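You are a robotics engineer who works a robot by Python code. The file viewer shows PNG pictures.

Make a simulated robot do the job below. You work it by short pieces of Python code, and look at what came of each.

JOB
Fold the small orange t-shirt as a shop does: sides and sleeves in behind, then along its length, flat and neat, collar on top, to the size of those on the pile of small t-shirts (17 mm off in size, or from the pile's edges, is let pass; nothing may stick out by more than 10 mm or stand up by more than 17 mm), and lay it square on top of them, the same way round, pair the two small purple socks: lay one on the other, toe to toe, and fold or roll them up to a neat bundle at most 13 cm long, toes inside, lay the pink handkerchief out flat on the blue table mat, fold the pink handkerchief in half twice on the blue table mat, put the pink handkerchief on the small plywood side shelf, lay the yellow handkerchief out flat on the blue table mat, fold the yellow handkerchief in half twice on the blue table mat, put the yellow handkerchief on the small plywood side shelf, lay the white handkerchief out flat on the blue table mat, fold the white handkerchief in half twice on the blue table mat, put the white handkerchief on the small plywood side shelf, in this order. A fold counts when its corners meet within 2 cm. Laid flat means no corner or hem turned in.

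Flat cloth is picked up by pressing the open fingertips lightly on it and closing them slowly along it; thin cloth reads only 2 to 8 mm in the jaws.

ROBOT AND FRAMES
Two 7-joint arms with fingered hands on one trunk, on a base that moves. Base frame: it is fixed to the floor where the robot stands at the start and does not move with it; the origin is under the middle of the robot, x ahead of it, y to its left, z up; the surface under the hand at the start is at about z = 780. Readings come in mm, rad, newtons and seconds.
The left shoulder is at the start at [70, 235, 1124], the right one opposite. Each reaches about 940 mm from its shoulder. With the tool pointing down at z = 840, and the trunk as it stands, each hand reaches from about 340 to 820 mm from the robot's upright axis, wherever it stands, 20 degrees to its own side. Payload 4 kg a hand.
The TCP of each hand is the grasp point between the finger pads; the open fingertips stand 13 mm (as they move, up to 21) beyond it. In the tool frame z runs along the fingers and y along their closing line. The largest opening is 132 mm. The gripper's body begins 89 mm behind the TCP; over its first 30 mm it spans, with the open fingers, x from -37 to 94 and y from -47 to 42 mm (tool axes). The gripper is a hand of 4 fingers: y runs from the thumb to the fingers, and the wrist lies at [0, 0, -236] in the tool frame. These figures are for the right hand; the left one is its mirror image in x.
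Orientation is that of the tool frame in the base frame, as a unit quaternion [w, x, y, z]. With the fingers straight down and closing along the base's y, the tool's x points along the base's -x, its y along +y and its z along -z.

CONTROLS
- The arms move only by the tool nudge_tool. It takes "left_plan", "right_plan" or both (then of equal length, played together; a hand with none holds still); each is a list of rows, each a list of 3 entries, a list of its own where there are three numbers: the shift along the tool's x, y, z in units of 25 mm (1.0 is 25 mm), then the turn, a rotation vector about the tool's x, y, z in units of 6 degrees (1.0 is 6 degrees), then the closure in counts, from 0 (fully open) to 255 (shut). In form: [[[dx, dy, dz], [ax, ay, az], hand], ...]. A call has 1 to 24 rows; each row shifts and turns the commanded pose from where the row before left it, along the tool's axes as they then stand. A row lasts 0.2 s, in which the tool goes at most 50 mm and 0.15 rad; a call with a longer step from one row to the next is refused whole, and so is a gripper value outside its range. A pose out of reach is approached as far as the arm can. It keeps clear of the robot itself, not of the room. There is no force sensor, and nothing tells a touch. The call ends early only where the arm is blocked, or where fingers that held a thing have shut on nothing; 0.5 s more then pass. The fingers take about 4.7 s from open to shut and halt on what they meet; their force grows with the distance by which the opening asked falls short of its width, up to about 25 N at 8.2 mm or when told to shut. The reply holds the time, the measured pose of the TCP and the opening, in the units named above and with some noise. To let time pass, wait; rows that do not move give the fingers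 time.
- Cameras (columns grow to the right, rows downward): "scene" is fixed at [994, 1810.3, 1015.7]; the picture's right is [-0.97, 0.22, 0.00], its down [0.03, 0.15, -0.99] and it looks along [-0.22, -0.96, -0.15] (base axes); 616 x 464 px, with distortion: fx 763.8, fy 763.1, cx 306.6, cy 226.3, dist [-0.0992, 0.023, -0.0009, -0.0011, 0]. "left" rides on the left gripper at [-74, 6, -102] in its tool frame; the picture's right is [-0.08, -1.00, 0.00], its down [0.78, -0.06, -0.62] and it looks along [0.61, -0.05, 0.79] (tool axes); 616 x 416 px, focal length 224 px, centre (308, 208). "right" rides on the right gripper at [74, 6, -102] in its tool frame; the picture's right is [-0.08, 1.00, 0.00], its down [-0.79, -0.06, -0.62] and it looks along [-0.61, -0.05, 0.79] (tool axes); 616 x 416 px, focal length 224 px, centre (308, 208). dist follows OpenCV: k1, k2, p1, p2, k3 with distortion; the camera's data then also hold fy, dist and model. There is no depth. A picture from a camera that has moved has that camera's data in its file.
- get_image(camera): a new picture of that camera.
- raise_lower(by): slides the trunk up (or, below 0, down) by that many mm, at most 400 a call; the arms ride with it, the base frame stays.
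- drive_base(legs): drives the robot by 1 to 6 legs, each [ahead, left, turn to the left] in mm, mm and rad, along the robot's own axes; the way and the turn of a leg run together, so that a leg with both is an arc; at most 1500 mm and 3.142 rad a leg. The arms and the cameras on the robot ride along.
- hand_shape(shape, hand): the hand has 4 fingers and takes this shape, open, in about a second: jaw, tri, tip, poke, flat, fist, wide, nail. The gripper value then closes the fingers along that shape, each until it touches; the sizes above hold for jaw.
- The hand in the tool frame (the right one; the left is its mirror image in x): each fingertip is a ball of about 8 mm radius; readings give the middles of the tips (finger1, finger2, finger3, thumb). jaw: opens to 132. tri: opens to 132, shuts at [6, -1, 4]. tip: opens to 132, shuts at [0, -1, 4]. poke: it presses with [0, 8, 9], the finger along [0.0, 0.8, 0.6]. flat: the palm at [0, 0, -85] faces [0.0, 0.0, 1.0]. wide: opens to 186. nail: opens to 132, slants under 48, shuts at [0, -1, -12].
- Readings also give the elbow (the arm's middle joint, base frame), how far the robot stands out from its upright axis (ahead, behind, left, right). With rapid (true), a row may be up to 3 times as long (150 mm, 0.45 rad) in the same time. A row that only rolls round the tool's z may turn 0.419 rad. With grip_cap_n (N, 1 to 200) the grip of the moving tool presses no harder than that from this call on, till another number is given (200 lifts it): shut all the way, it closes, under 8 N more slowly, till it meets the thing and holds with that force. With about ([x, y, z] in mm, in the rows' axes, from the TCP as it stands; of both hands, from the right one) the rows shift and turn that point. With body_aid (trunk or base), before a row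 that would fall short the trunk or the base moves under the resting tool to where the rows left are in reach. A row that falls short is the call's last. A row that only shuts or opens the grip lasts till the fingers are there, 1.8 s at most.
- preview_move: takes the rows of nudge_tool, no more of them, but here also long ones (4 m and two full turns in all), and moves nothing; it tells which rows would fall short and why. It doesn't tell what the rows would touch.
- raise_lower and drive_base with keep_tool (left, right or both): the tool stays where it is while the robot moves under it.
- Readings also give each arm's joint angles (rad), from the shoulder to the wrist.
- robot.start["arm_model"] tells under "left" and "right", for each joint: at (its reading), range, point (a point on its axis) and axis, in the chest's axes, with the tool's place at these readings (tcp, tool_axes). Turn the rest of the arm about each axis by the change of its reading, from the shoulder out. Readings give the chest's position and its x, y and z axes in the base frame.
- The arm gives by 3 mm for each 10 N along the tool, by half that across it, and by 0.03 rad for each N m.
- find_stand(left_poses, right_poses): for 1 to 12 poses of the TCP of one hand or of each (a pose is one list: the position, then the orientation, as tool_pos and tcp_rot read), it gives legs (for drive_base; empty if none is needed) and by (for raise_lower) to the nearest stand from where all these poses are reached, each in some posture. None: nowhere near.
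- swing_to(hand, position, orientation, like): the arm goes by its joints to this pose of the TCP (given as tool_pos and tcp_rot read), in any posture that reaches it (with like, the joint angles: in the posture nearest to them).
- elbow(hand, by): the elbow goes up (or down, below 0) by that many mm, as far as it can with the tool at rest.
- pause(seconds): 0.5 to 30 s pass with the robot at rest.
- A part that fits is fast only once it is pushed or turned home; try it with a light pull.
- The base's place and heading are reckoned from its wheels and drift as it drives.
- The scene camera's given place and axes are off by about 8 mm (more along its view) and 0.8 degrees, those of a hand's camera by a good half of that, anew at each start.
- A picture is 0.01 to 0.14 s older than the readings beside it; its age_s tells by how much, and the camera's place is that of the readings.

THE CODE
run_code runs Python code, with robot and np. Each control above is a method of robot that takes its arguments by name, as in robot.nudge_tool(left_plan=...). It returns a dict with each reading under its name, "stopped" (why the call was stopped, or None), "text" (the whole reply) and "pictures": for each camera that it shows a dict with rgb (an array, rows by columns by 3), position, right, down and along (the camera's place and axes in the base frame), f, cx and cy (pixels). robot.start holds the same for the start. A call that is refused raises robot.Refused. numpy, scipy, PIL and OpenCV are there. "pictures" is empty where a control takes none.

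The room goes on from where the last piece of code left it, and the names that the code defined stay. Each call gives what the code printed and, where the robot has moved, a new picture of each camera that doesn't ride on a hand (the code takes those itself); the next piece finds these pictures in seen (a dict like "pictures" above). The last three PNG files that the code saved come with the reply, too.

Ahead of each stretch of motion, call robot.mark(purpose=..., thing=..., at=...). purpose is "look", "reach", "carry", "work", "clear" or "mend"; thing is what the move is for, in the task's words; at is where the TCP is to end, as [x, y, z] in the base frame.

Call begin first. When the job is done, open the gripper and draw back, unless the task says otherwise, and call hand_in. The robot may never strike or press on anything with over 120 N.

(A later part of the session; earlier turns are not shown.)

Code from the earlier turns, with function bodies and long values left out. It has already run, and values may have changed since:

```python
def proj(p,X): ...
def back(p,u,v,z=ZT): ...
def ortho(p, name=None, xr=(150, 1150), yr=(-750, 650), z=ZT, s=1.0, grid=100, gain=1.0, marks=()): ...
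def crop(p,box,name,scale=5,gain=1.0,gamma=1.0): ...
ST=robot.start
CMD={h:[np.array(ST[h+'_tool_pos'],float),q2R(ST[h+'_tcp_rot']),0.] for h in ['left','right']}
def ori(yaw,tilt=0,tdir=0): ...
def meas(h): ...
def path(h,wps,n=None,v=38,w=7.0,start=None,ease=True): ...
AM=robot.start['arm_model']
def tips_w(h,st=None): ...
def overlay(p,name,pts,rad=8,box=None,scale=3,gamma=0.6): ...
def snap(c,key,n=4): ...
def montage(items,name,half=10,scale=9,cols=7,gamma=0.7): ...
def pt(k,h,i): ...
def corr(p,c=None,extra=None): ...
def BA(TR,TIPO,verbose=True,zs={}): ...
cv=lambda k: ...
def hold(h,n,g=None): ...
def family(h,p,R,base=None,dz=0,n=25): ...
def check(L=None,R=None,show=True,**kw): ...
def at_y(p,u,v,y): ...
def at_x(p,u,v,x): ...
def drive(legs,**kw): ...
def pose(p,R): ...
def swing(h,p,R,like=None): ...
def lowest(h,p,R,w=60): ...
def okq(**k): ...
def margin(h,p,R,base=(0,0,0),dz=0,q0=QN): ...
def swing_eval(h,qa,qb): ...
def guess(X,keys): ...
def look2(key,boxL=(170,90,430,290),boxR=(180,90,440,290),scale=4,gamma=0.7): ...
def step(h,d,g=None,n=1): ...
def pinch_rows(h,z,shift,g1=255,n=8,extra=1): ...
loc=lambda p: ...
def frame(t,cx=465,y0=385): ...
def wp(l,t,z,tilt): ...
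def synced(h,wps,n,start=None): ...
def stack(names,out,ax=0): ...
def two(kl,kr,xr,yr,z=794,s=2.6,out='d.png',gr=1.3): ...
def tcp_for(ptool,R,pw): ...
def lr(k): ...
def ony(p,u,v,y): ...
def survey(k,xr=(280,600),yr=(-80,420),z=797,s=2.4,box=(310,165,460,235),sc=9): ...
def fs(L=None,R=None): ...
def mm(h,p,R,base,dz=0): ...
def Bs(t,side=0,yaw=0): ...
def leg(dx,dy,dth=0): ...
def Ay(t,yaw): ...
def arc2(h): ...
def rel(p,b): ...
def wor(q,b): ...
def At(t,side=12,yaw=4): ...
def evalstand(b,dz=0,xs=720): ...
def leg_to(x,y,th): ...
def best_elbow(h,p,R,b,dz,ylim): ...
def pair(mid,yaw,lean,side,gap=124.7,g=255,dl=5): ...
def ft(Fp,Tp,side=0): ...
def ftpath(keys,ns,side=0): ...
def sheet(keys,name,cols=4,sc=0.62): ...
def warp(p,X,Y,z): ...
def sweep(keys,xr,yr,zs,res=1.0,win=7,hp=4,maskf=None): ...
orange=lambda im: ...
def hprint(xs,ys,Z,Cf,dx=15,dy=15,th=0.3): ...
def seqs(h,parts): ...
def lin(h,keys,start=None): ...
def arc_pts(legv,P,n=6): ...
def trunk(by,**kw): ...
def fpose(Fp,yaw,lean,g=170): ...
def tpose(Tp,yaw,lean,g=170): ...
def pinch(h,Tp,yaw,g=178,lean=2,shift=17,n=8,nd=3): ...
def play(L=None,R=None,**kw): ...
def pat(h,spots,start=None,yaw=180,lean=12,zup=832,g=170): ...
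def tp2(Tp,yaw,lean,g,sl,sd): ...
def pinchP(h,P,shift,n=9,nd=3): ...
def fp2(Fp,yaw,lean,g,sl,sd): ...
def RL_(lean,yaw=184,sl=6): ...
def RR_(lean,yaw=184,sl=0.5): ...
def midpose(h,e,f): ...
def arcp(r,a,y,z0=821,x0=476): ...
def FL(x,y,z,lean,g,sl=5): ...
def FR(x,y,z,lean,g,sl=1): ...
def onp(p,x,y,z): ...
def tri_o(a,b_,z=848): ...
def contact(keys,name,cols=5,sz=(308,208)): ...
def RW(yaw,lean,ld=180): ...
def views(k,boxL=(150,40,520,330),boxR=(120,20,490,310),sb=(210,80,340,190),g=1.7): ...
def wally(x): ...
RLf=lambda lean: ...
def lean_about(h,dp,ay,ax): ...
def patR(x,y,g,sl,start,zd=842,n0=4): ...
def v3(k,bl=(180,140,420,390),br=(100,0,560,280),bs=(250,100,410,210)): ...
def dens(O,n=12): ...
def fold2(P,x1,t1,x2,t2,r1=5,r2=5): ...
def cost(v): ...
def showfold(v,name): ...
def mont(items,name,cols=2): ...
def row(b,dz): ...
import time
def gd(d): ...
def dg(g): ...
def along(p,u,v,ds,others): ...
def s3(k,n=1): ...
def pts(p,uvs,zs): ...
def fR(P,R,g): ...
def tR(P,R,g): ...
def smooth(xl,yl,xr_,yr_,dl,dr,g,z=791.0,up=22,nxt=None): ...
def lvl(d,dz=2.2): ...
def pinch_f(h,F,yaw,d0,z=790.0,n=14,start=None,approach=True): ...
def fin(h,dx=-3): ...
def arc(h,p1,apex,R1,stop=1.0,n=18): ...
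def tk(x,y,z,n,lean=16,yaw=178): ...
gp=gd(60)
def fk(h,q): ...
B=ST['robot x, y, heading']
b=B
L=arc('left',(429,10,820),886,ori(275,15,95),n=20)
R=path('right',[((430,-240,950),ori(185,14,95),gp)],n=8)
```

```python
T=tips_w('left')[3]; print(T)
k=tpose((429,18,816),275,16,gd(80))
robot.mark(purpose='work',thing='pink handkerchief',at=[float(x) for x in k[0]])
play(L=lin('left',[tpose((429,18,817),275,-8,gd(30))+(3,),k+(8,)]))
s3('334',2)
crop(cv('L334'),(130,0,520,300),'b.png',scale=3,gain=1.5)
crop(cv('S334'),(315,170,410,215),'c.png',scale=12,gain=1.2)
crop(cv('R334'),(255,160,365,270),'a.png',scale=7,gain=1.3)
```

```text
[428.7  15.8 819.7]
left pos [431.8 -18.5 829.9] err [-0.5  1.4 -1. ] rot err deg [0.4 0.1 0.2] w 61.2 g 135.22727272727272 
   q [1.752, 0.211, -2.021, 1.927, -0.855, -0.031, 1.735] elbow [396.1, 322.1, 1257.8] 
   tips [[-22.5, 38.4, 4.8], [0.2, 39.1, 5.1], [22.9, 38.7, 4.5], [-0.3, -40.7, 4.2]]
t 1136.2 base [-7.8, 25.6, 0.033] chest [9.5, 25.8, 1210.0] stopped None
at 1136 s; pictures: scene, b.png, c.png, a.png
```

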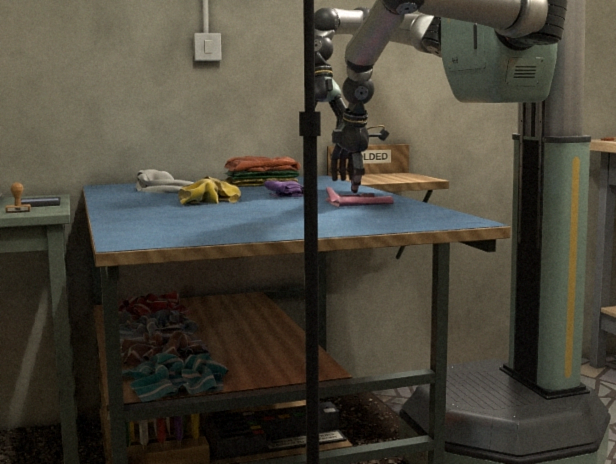

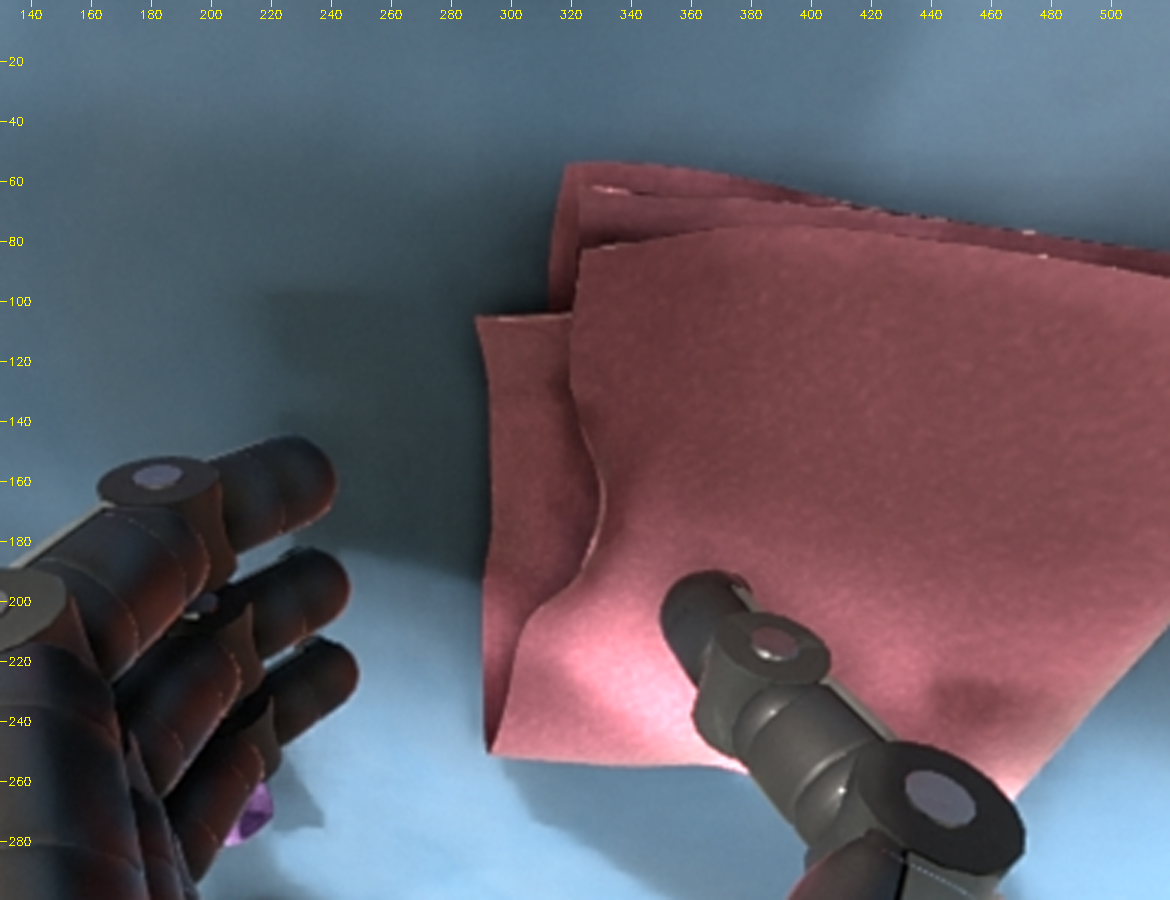

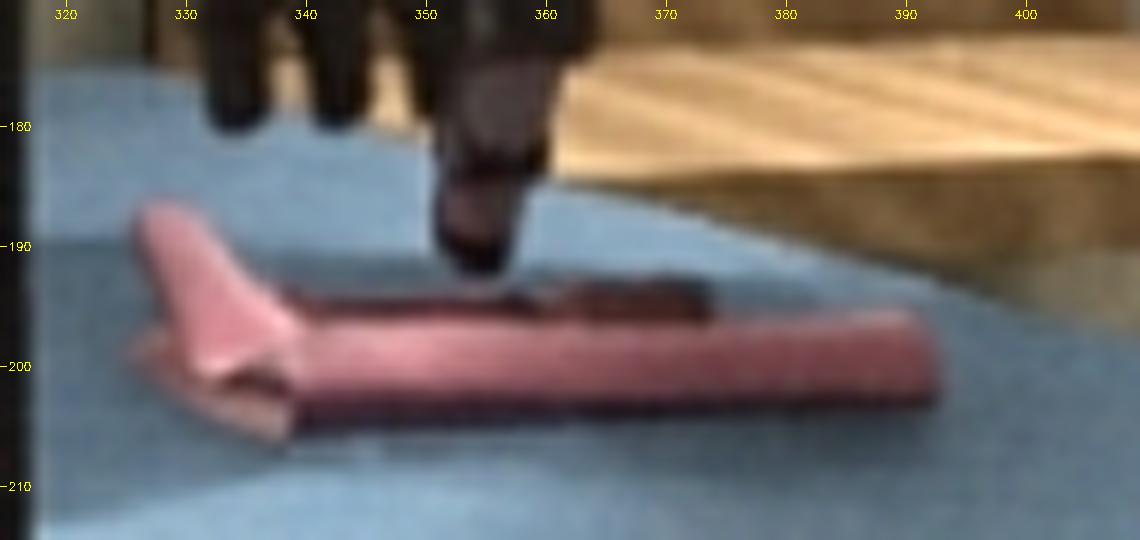

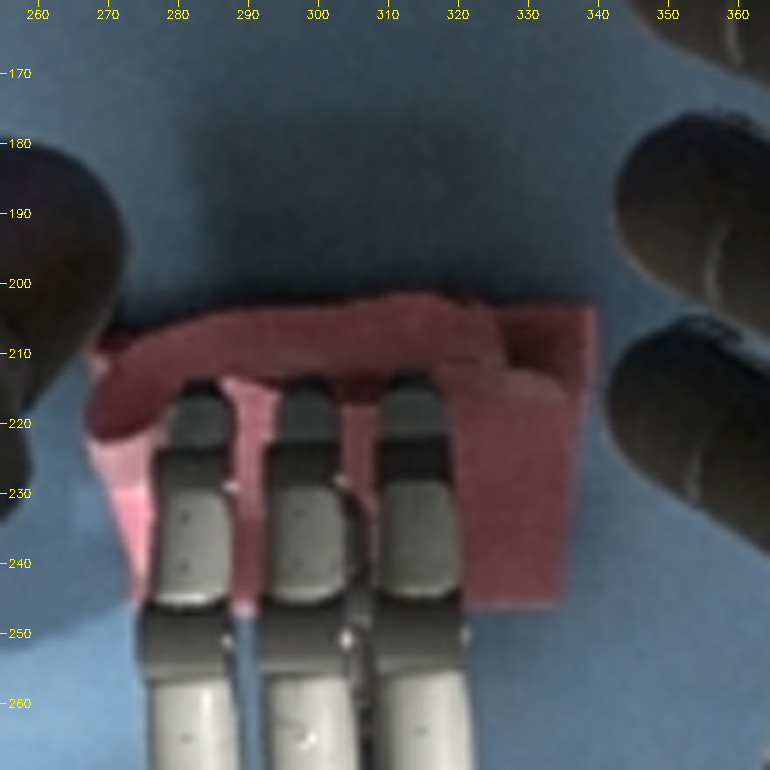

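```python
time.sleep(2); s3('335',4)
L_,R_,S_=cv('L335'),cv('R335'),cv('S335')
ortho(L_,'a.png',xr=(335,520),yr=(-70,130),z=790,s=5,grid=25,gain=1.7)
crop(L_,(270,40,400,200),'b.png',scale=7,gain=2.0)
crop(R_,(300,190,350,235),'c.png',scale=18,gain=2.0)
for nm,(u,v) in dict(bot=(318.5,55),second=(323,62),top=(324,83),third=(289,105),far=(293,251)).items():
    print(nm)
    for z in (785,792,799,806,813,820):
        X=back(L_,u,v,z); print('  ',X,proj(R_,X),proj(S_,X))
```

```text
bot
   [362. -31. 785.] [341.  205.7] [374.8 196.8]
   [361.4 -29.4 792. ] [341.6 209.4] [375.2 194.2]
   [360.9 -27.8 799. ] [342.2 213.1] [375.6 191.5]
   [360.3 -26.2 806. ] [342.9 216.8] [376.  188.9]
   [359.7 -24.6 813. ] [343.5 220.7] [376.4 186.2]
   [359.2 -23.  820. ] [344.1 224.6] [376.9 183.5]
second
   [364.7 -27.9 785. ] [339.3 206.8] [374.2 197. ]
   [364.  -26.4 792. ] [340.  210.4] [374.6 194.4]
   [363.3 -25.  799. ] [340.6 214. ] [375.1 191.7]
   [362.6 -23.5 806. ] [341.3 217.7] [375.5 189. ]
   [361.9 -22.1 813. ] [342.  221.5] [375.9 186.3]
   [361.2 -20.6 820. ] [342.7 225.3] [376.4 183.7]
top
   [374.6 -25.2 785. ] [333.6 207.7] [370.8 197.3]
   [373.4 -23.9 792. ] [334.5 211.2] [371.4 194.6]
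   [372.2 -22.6 799. ] [335.4 214.8] [372.  191.9]
   [371.  -21.2 806. ] [336.4 218.5] [372.7 189.2]
   [369.9 -19.9 813. ] [337.3 222.2] [373.3 186.5]
   [368.7 -18.6 820. ] [338.3 226. ] [373.9 183.8]
third
   [391.1 -44.9 785. ] [325.4 200.5] [362.3 196.7]
   [389.1 -42.6 792. ] [326.6 204.5] [363.3 194. ]
   [387.1 -40.3 799. ] [327.9 208.6] [364.3 191.4]
   [385.2 -38.  806. ] [329.3 212.6] [365.3 188.7]
   [383.2 -35.7 813. ] [330.6 216.8] [366.3 186.1]
   [381.2 -33.5 820. ] [331.9 221. ] [367.3 183.4]
far
   [525.3 -25.5 785. ] [249.2 207.1] [313.7 199.6]
   [516.8 -24.1 792. ] [253.6 210.7] [317.  196.8]
   [508.3 -22.8 799. ] [258.1 214.4] [320.4 194. ]
   [499.8 -21.5 806. ] [262.6 218.1] [323.8 191.1]
   [491.3 -20.1 813. ] [267.2 221.9] [327.2 188.3]
   [482.8 -18.8 820. ] [271.8 225.7] [330.6 185.4]
at 1136 s; pictures: a.png, b.png, c.png
```

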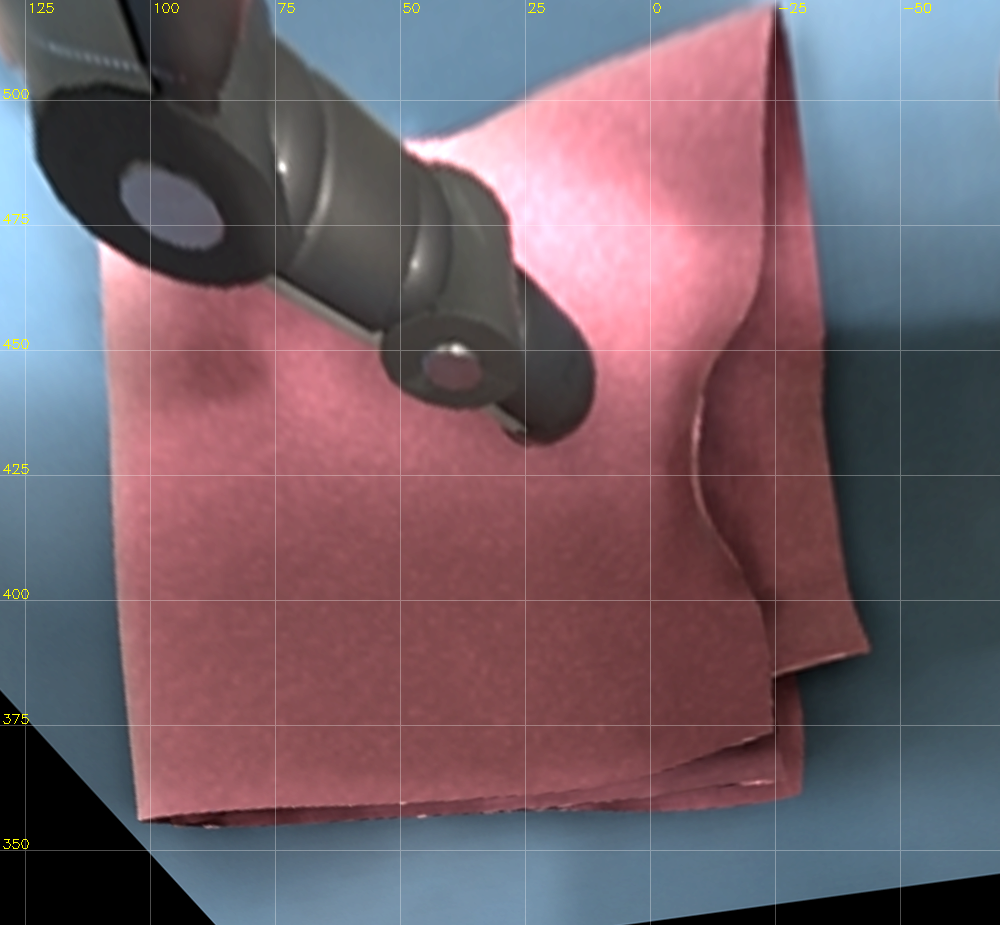

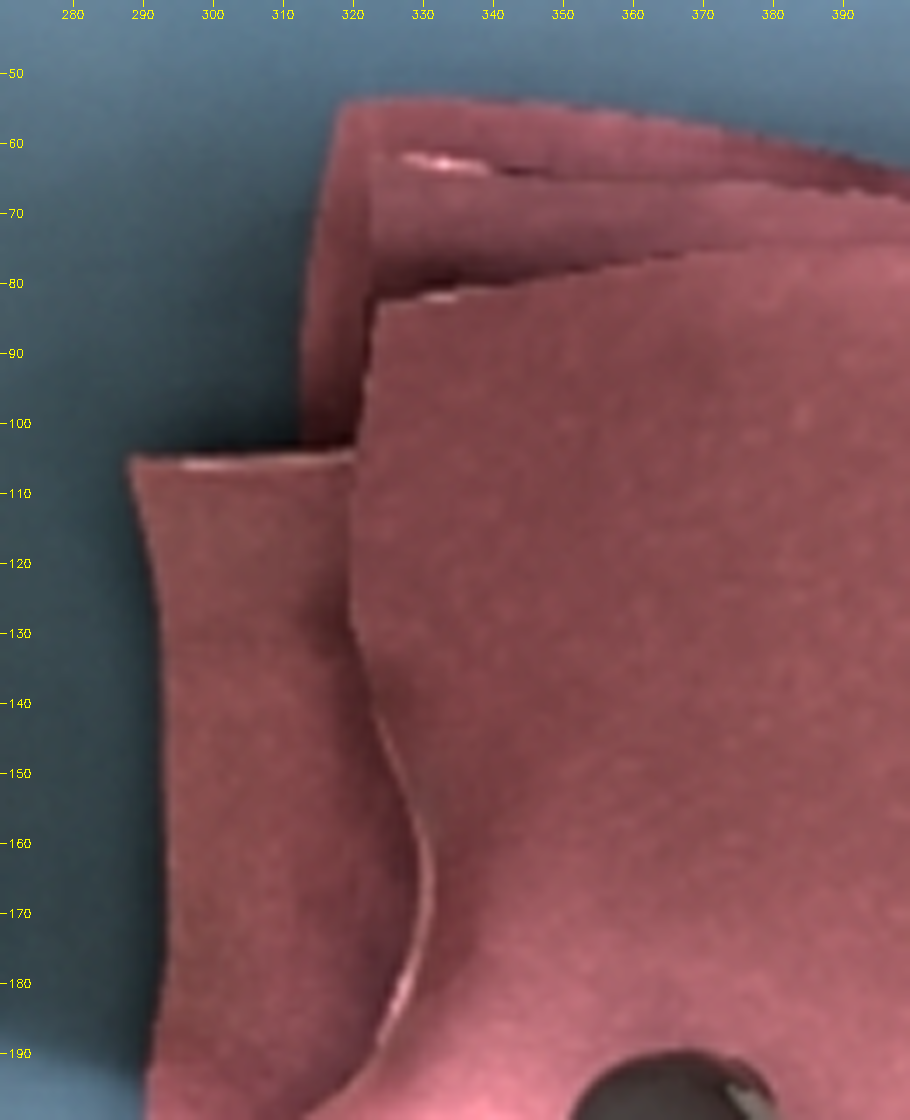

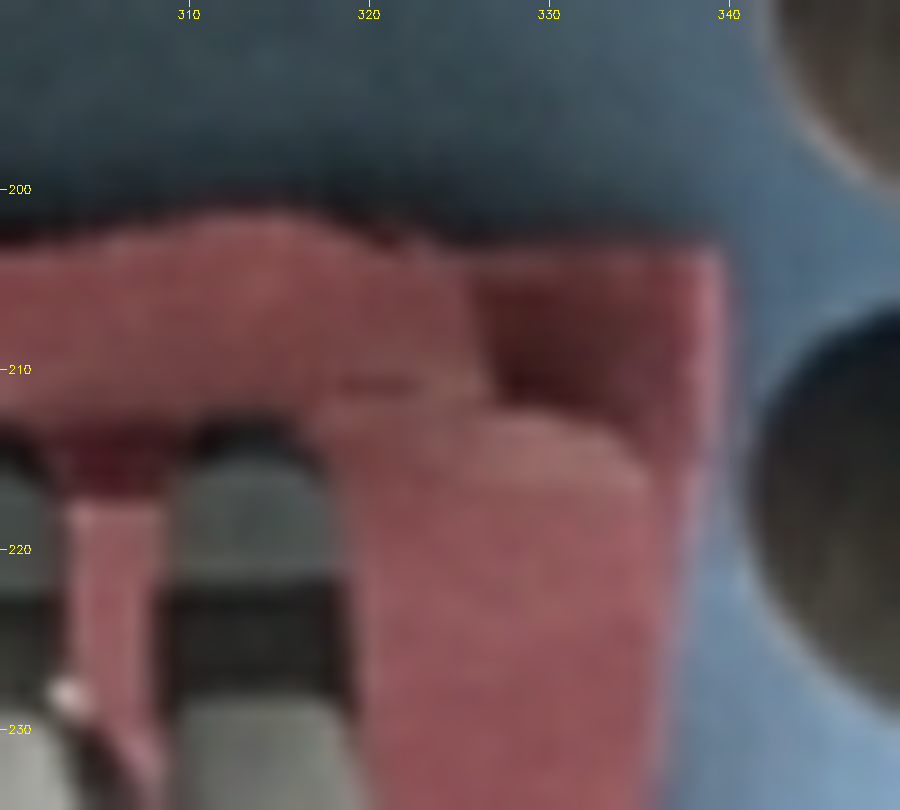

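```python
crop(R_,(258,192,345,232),'a.png',scale=14,gain=1.8)
for (u,v) in [(292,125),(293,150),(293,180),(291,200),(290.5,220),(291,238)]:
    print((u,v))
    for z in (788,794,800,806):
        X=back(L_,u,v,z); print('  ',X,proj(R_,X))
B=ST['robot x, y, heading']
for x in (475,410,335):
    for ln in (20,30): print(x,ln,mm('right',*tpose((x,-5,797),95,ln,gd(60))[:2],B))
```

```text
(292, 125)
   [401.9 -40.5 788. ] [319.1 203.5]
   [399.7 -38.7 794. ] [320.4 206.8]
   [397.5 -36.9 800. ] [321.8 210.2]
   [395.3 -35.1 806. ] [323.2 213.7]
(293, 150)
   [418.7 -37.7 788. ] [309.3 204.4]
   [415.8 -36.  794. ] [311.  207.7]
   [412.9 -34.3 800. ] [312.7 211.1]
   [410.  -32.6 806. ] [314.5 214.5]
(293, 180)
   [442.5 -34.8 788. ] [295.6 205.4]
   [438.6 -33.2 794. ] [297.8 208.7]
   [434.7 -31.6 800. ] [300.1 212. ]
   [430.8 -30.  806. ] [302.3 215.3]
(291, 200)
   [461.6 -34.1 788. ] [284.7 205.6]
   [456.9 -32.6 794. ] [287.3 208.8]
   [452.2 -31.  800. ] [289.9 212.1]
   [447.4 -29.5 806. ] [292.6 215.5]
(290.5, 220)
   [483.1 -32.  788. ] [272.5 206.3]
   [477.4 -30.6 794. ] [275.5 209.5]
   [471.8 -29.1 800. ] [278.6 212.7]
   [466.1 -27.7 806. ] [281.7 216.1]
(291, 238)
   [504.8 -29.  788. ] [260.3 207.3]
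   [498.2 -27.7 794. ] [263.8 210.4]
   [491.7 -26.3 800. ] [267.3 213.7]
   [485.1 -25.  806. ] [270.8 216.9]
475 20 0.35
475 30 0.49
410 20 0.35
410 30 0.43
335 20 0.25
335 30 0.23
at 1136 s; pictures: a.png
```

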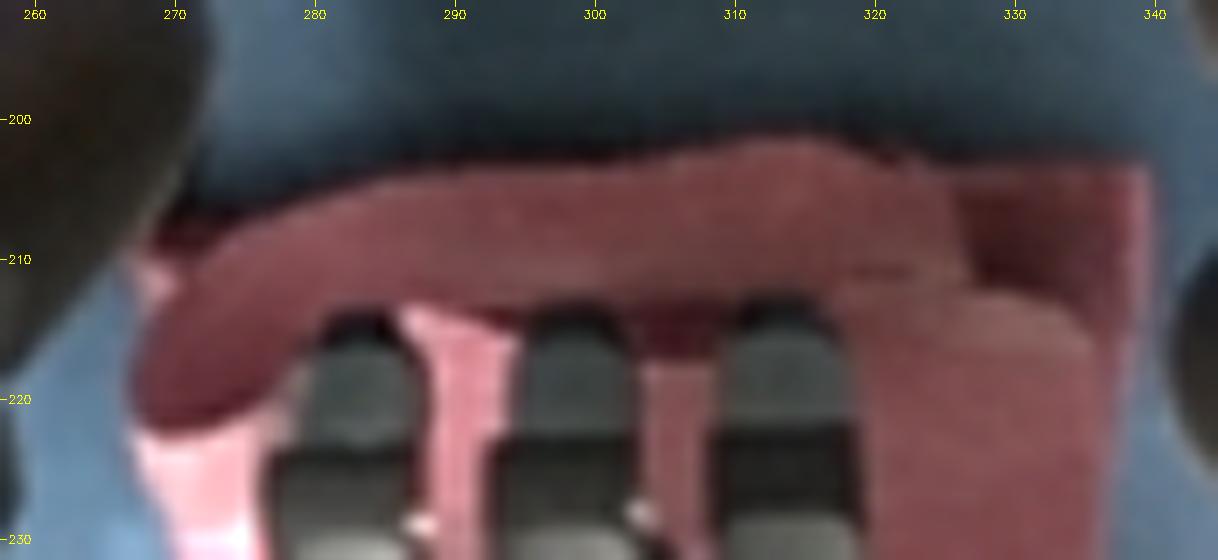

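```python
gt=gd(55)
def tt(x,y,z,ln=55,yaw=88): return tpose((x,y,z),yaw,ln,gt)
pL=CMD['left']
wl=[(pL[0]+[0,15,35],pL[1],gd(60)),((395,175,880),ori(272),gd(50))]
wr=[((470,-200,945),ori(150,18,90),gt),tt(512,-50,880,42,105),tt(512,-8,830),tt(510,-6,805)]
L=path('left',wl,n=10); R=path('right',wr,n=24)
robot.mark(purpose='mend',thing='pink handkerchief',at=[float(x) for x in wr[-1][0]])
play(L=L,R=R)
print(tips_w('right'))
s3('336',2); lr('336')
crop(cv('S336'),(300,160,410,215),'c.png',scale=11,gain=1.2)
```

```text
left pos [395.  175.9 879.4] err [ 0.   0.9 -0.6] rot err deg [-0.2 -0.  -0.1] w 32.5 g 193.1818181818182 
   q [2.016, 0.522, -2.149, 2.262, -1.065, 0.073, 1.649] elbow [341.1, 424.8, 1329.9] 
   tips [[-23.5, 23.9, 5.6], [0.2, 24.1, 4.8], [23.2, 23.9, 5.2], [0.4, -26.6, 3.2]]
right pos [509.1   6.6 828.6] err [-1.4 -0.5 -1.7] rot err deg [ 0.  -0.   0.1] w 37.1 g 183.52272727272728 
   q [1.274, 0.885, -1.773, 1.812, -0.407, 0.291, 0.956] elbow [311.0, -446.9, 1131.8] 
   tips [[22.8, 26.4, 4.9], [-0.2, 26.8, 5.3], [-23.1, 25.5, 5.2], [-0.3, -28.2, 3.9]]
t 1142.0 base [-7.8, 25.6, 0.033] chest [9.6, 27.1, 1210.9] stopped None
[[487.   26.5 847.4]
 [510.   26.3 847.5]
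 [532.8  24.7 846.5]
 [509.   -6.4 803.3]]
at 1142 s; pictures: scene, lr.png, c.png
```

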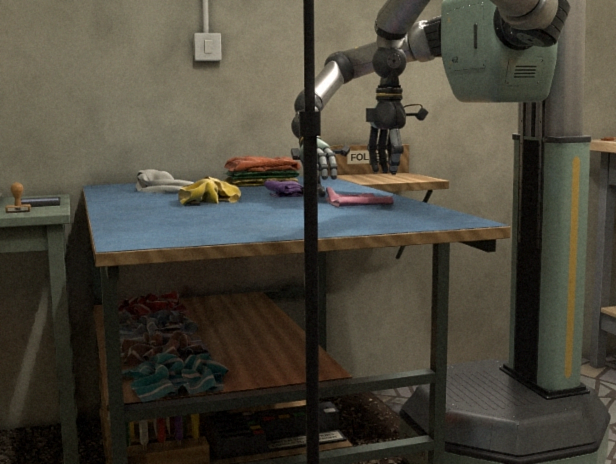

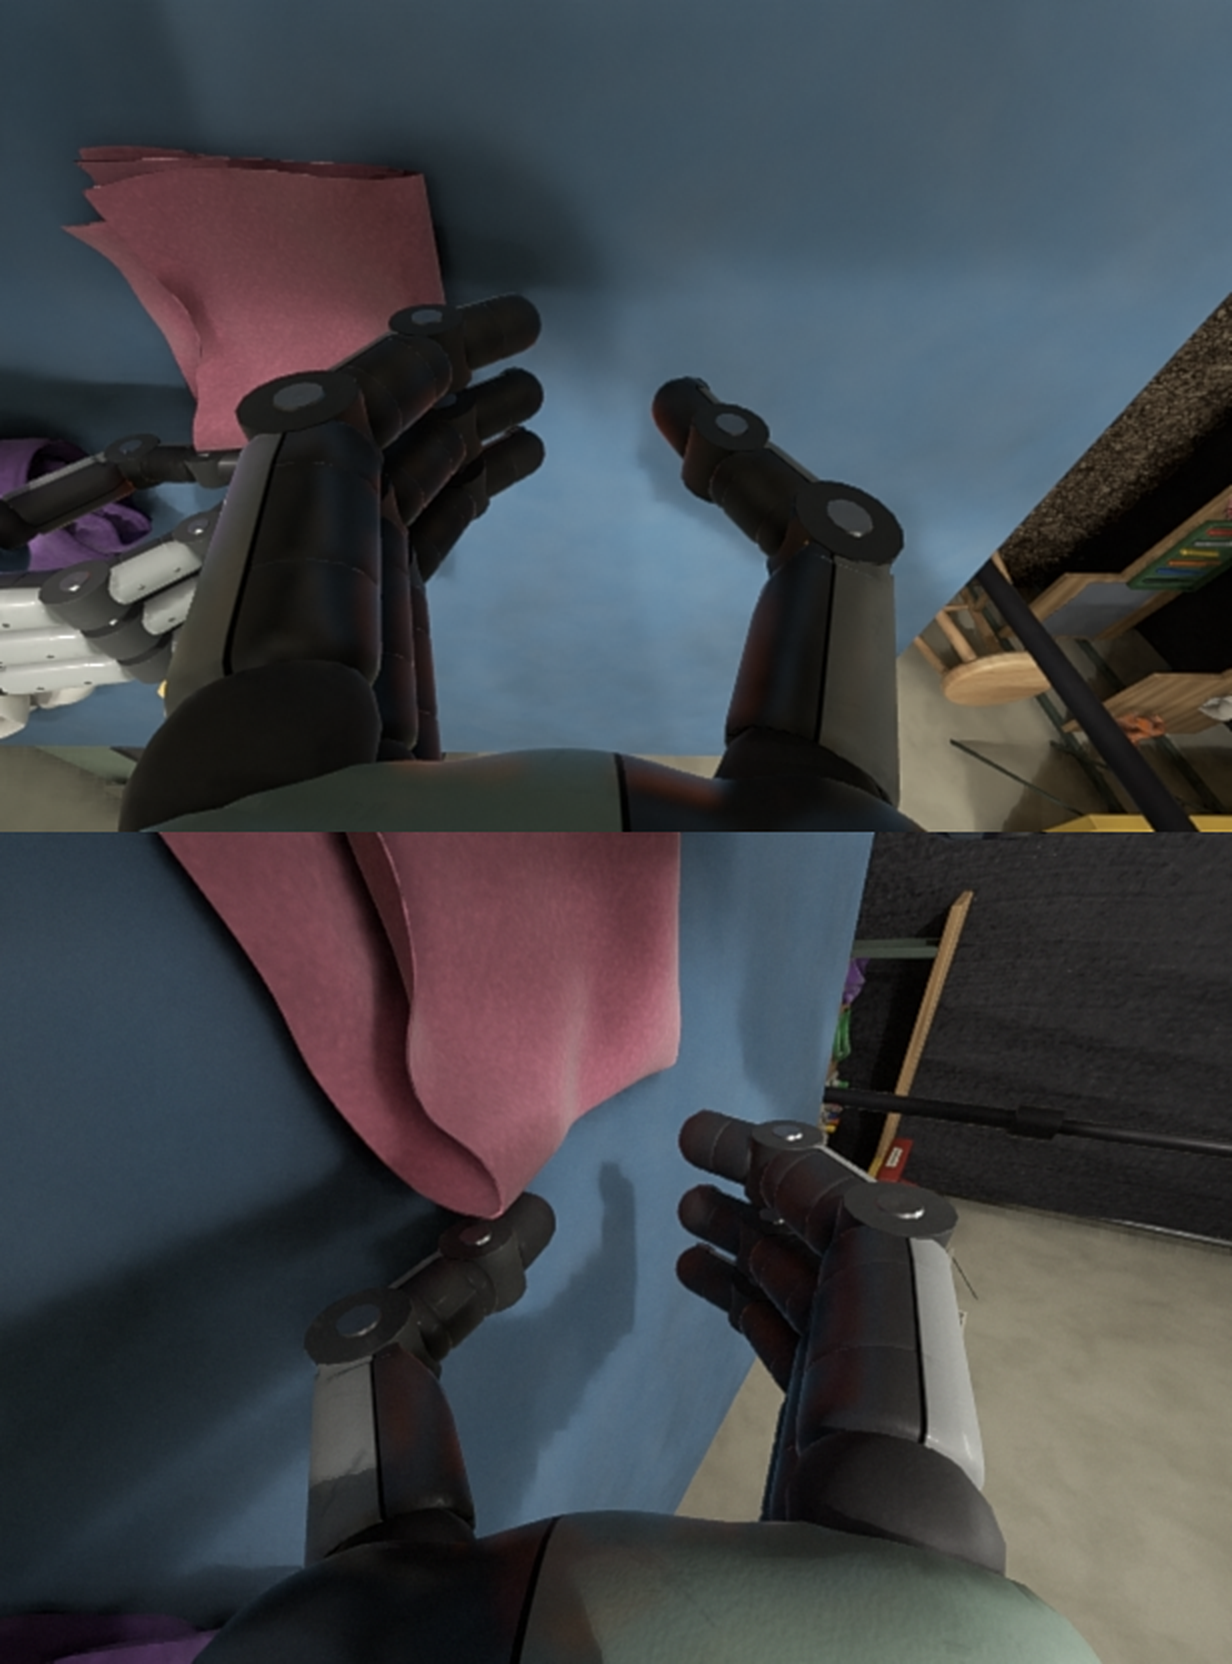

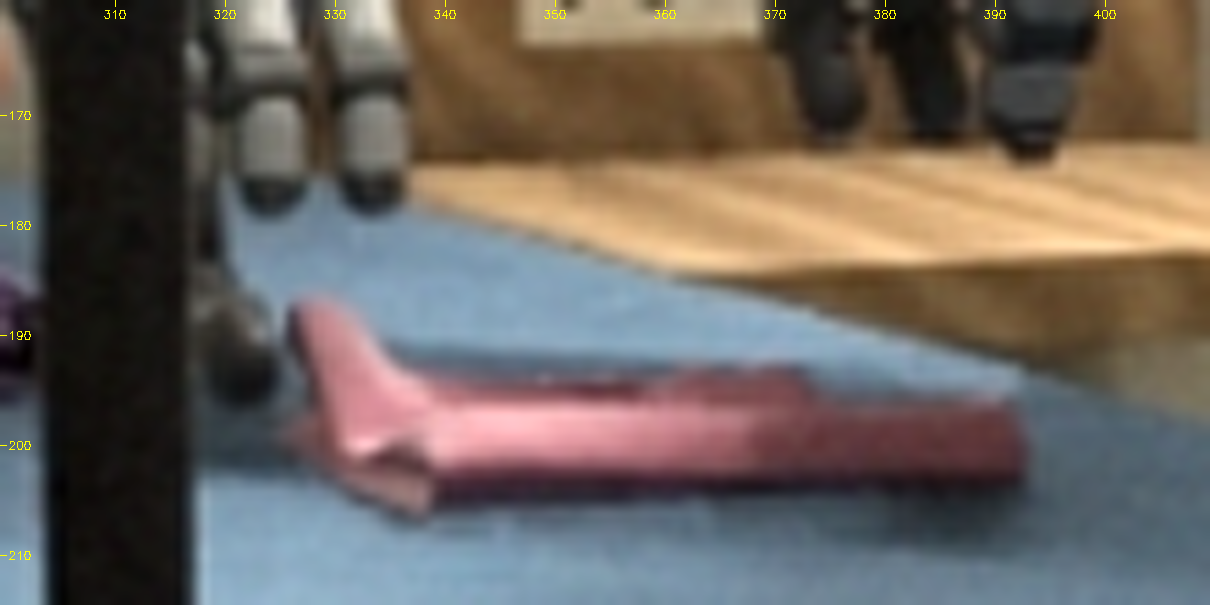

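```python
s3('337',5)
crop(cv('L337'),(20,60,140,150),'a.png',scale=10,gain=2.0)
crop(cv('R337'),(60,0,350,220),'b.png',scale=4,gain=1.5)
```

```text
at 1142 s; pictures: a.png, b.png
```

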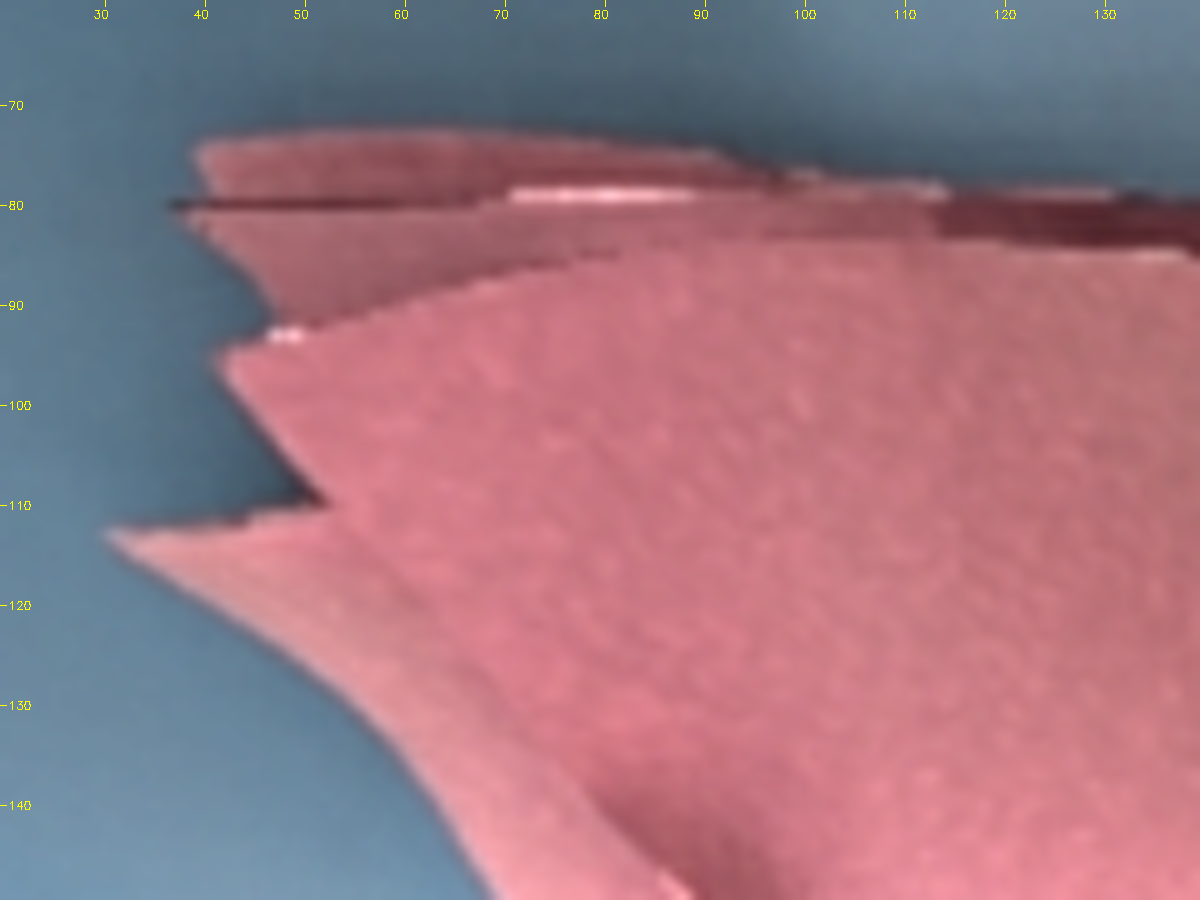

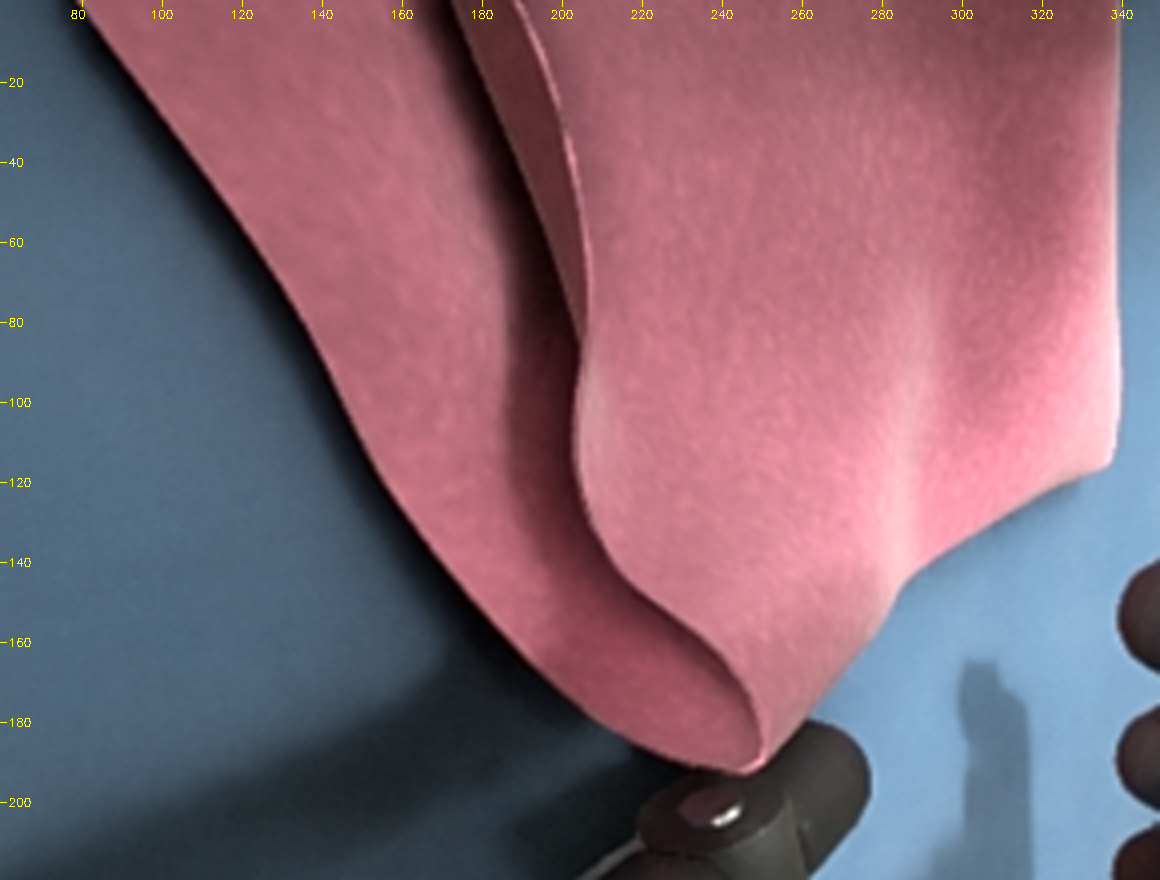

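```python
R=lin('right',[tt(506,-17,803.5)+(2,),tt(494,-17,804)+(3,),tt(484,-14,810)+(3,),tt(470,-6,808)+(3,)])
robot.mark(purpose='mend',thing='pink handkerchief',at=[float(x) for x in R[-1][0]])
play(R=R)
print(tips_w('right')[3])
s3('338',2)
crop(cv('L338'),(0,50,250,260),'a.png',scale=4,gain=1.8)
crop(cv('R338'),(0,0,400,280),'b.png',scale=3,gain=1.5)
crop(cv('S338'),(300,160,410,215),'c.png',scale=11,gain=1.2)
```

```text
right pos [469.    6.8 831.5] err [-1.5 -0.3 -1.8] rot err deg [-0.1  0.  -0.1] w 37.1 g 183.52272727272728 
   q [1.244, 0.949, -1.77, 1.946, -0.398, 0.208, 0.951] elbow [293.0, -463.0, 1130.9] 
   tips [[22.8, 26.4, 4.9], [-0.2, 26.8, 5.3], [-23.1, 25.5, 5.2], [-0.3, -28.2, 3.9]]
t 1144.7 base [-7.8, 25.6, 0.033] chest [9.5, 27.1, 1210.9] stopped None
[468.8  -6.2 806.2]
at 1145 s; pictures: scene, a.png, b.png, c.png
```

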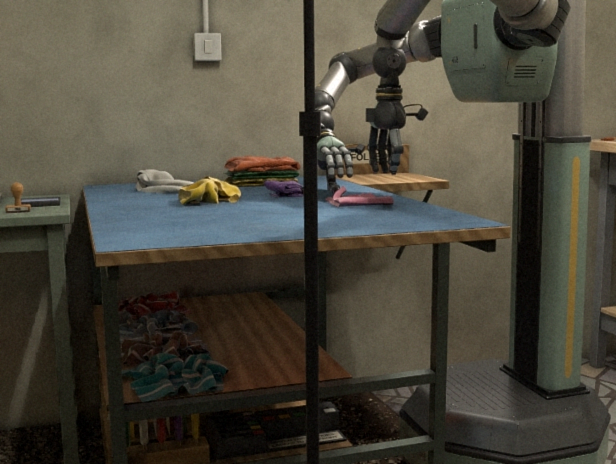

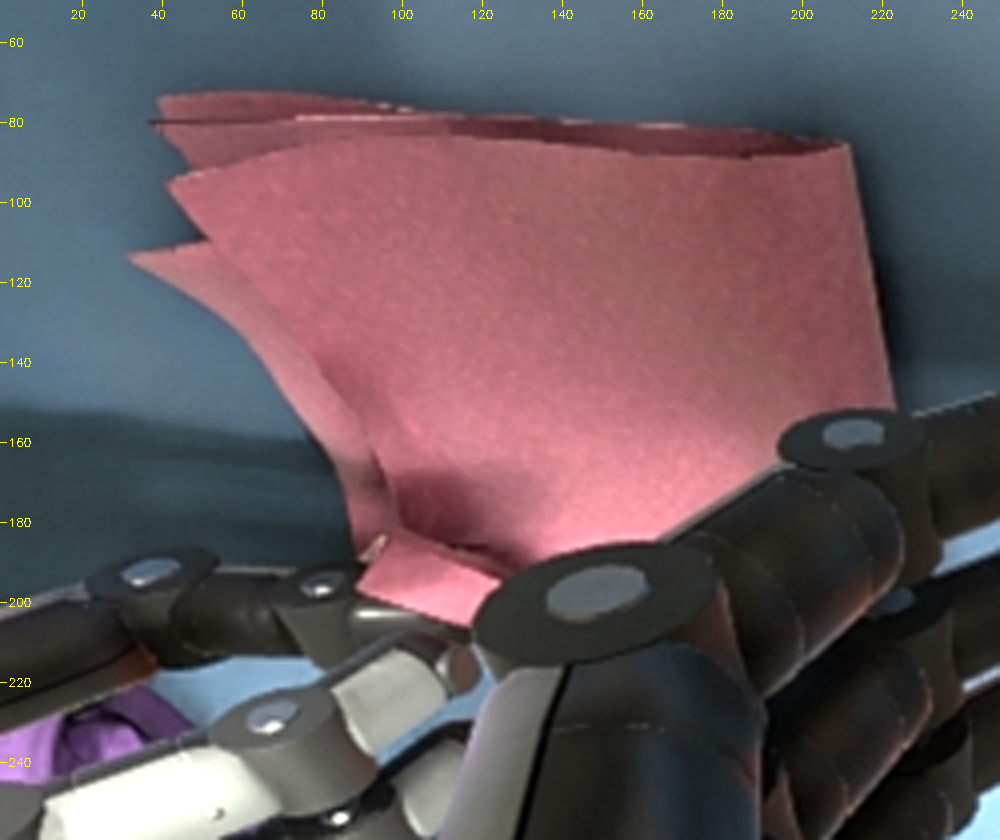

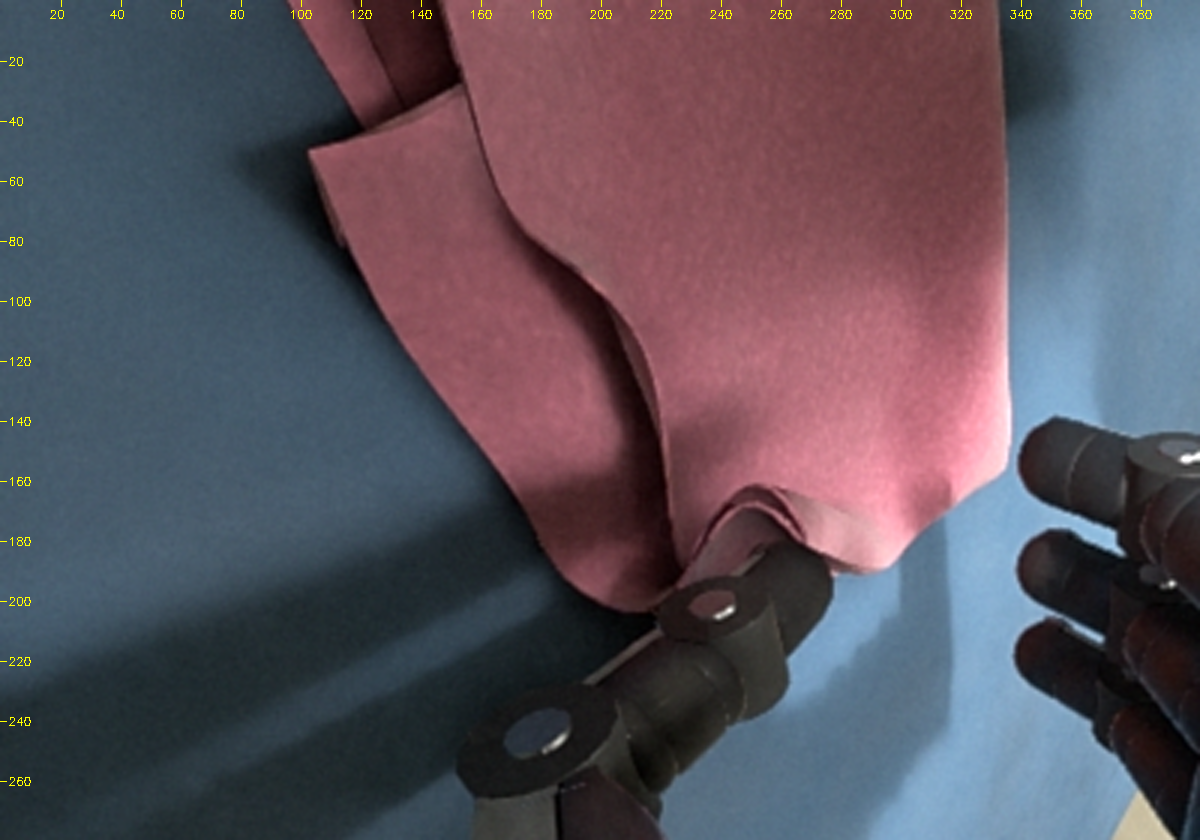

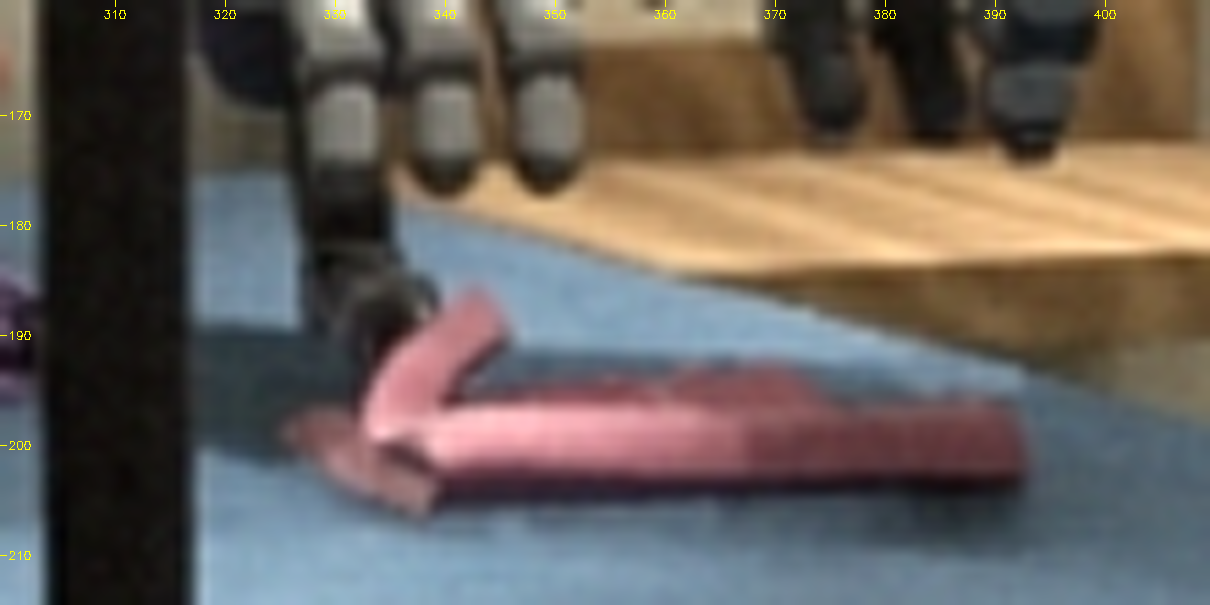

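```python
R=path('right',[tt(478,-30,812),tt(455,-72,815),tt(425,-80,812)],n=11)
L=path('left',[((450,90,885),ori(215,8,200),gd(55)),((478,15,868),ori(165,14,190),gd(55))],n=18)
robot.mark(purpose='mend',thing='pink handkerchief',at=[478,15,868])
play(L=L,R=R)
s3('339',2); lr('339')
crop(cv('S339'),(300,160,410,215),'c.png',scale=11,gain=1.2)
```

```text
left pos [478.   16.4 867.1] err [ 0.   1.4 -0.9] rot err deg [ 0.2 -0.   0.1] w 36.8 g 183.52272727272728 
   q [1.96, -0.016, -2.241, 1.553, -0.859, 0.625, -0.271] elbow [385.1, 246.2, 1322.9] 
   tips [[-22.9, 26.6, 5.5], [-0.2, 26.1, 4.5], [23.2, 26.3, 5.3], [0.5, -28.1, 2.7]]
right pos [424.  -67.6 835.7] err [-1.5 -0.7 -1.6] rot err deg [-0.1 -0.   0.1] w 37.1 g 183.52272727272728 
   q [1.257, 1.192, -1.826, 2.079, -0.407, 0.278, 0.848] elbow [229.1, -512.0, 1153.0] 
   tips [[22.8, 26.4, 4.9], [-0.2, 26.8, 5.3], [-23.1, 25.5, 5.2], [-0.3, -28.2, 3.9]]
t 1149.1 base [-7.8, 25.6, 0.033] chest [9.9, 25.6, 1210.4] stopped None
at 1149 s; pictures: scene, lr.png, c.png
```

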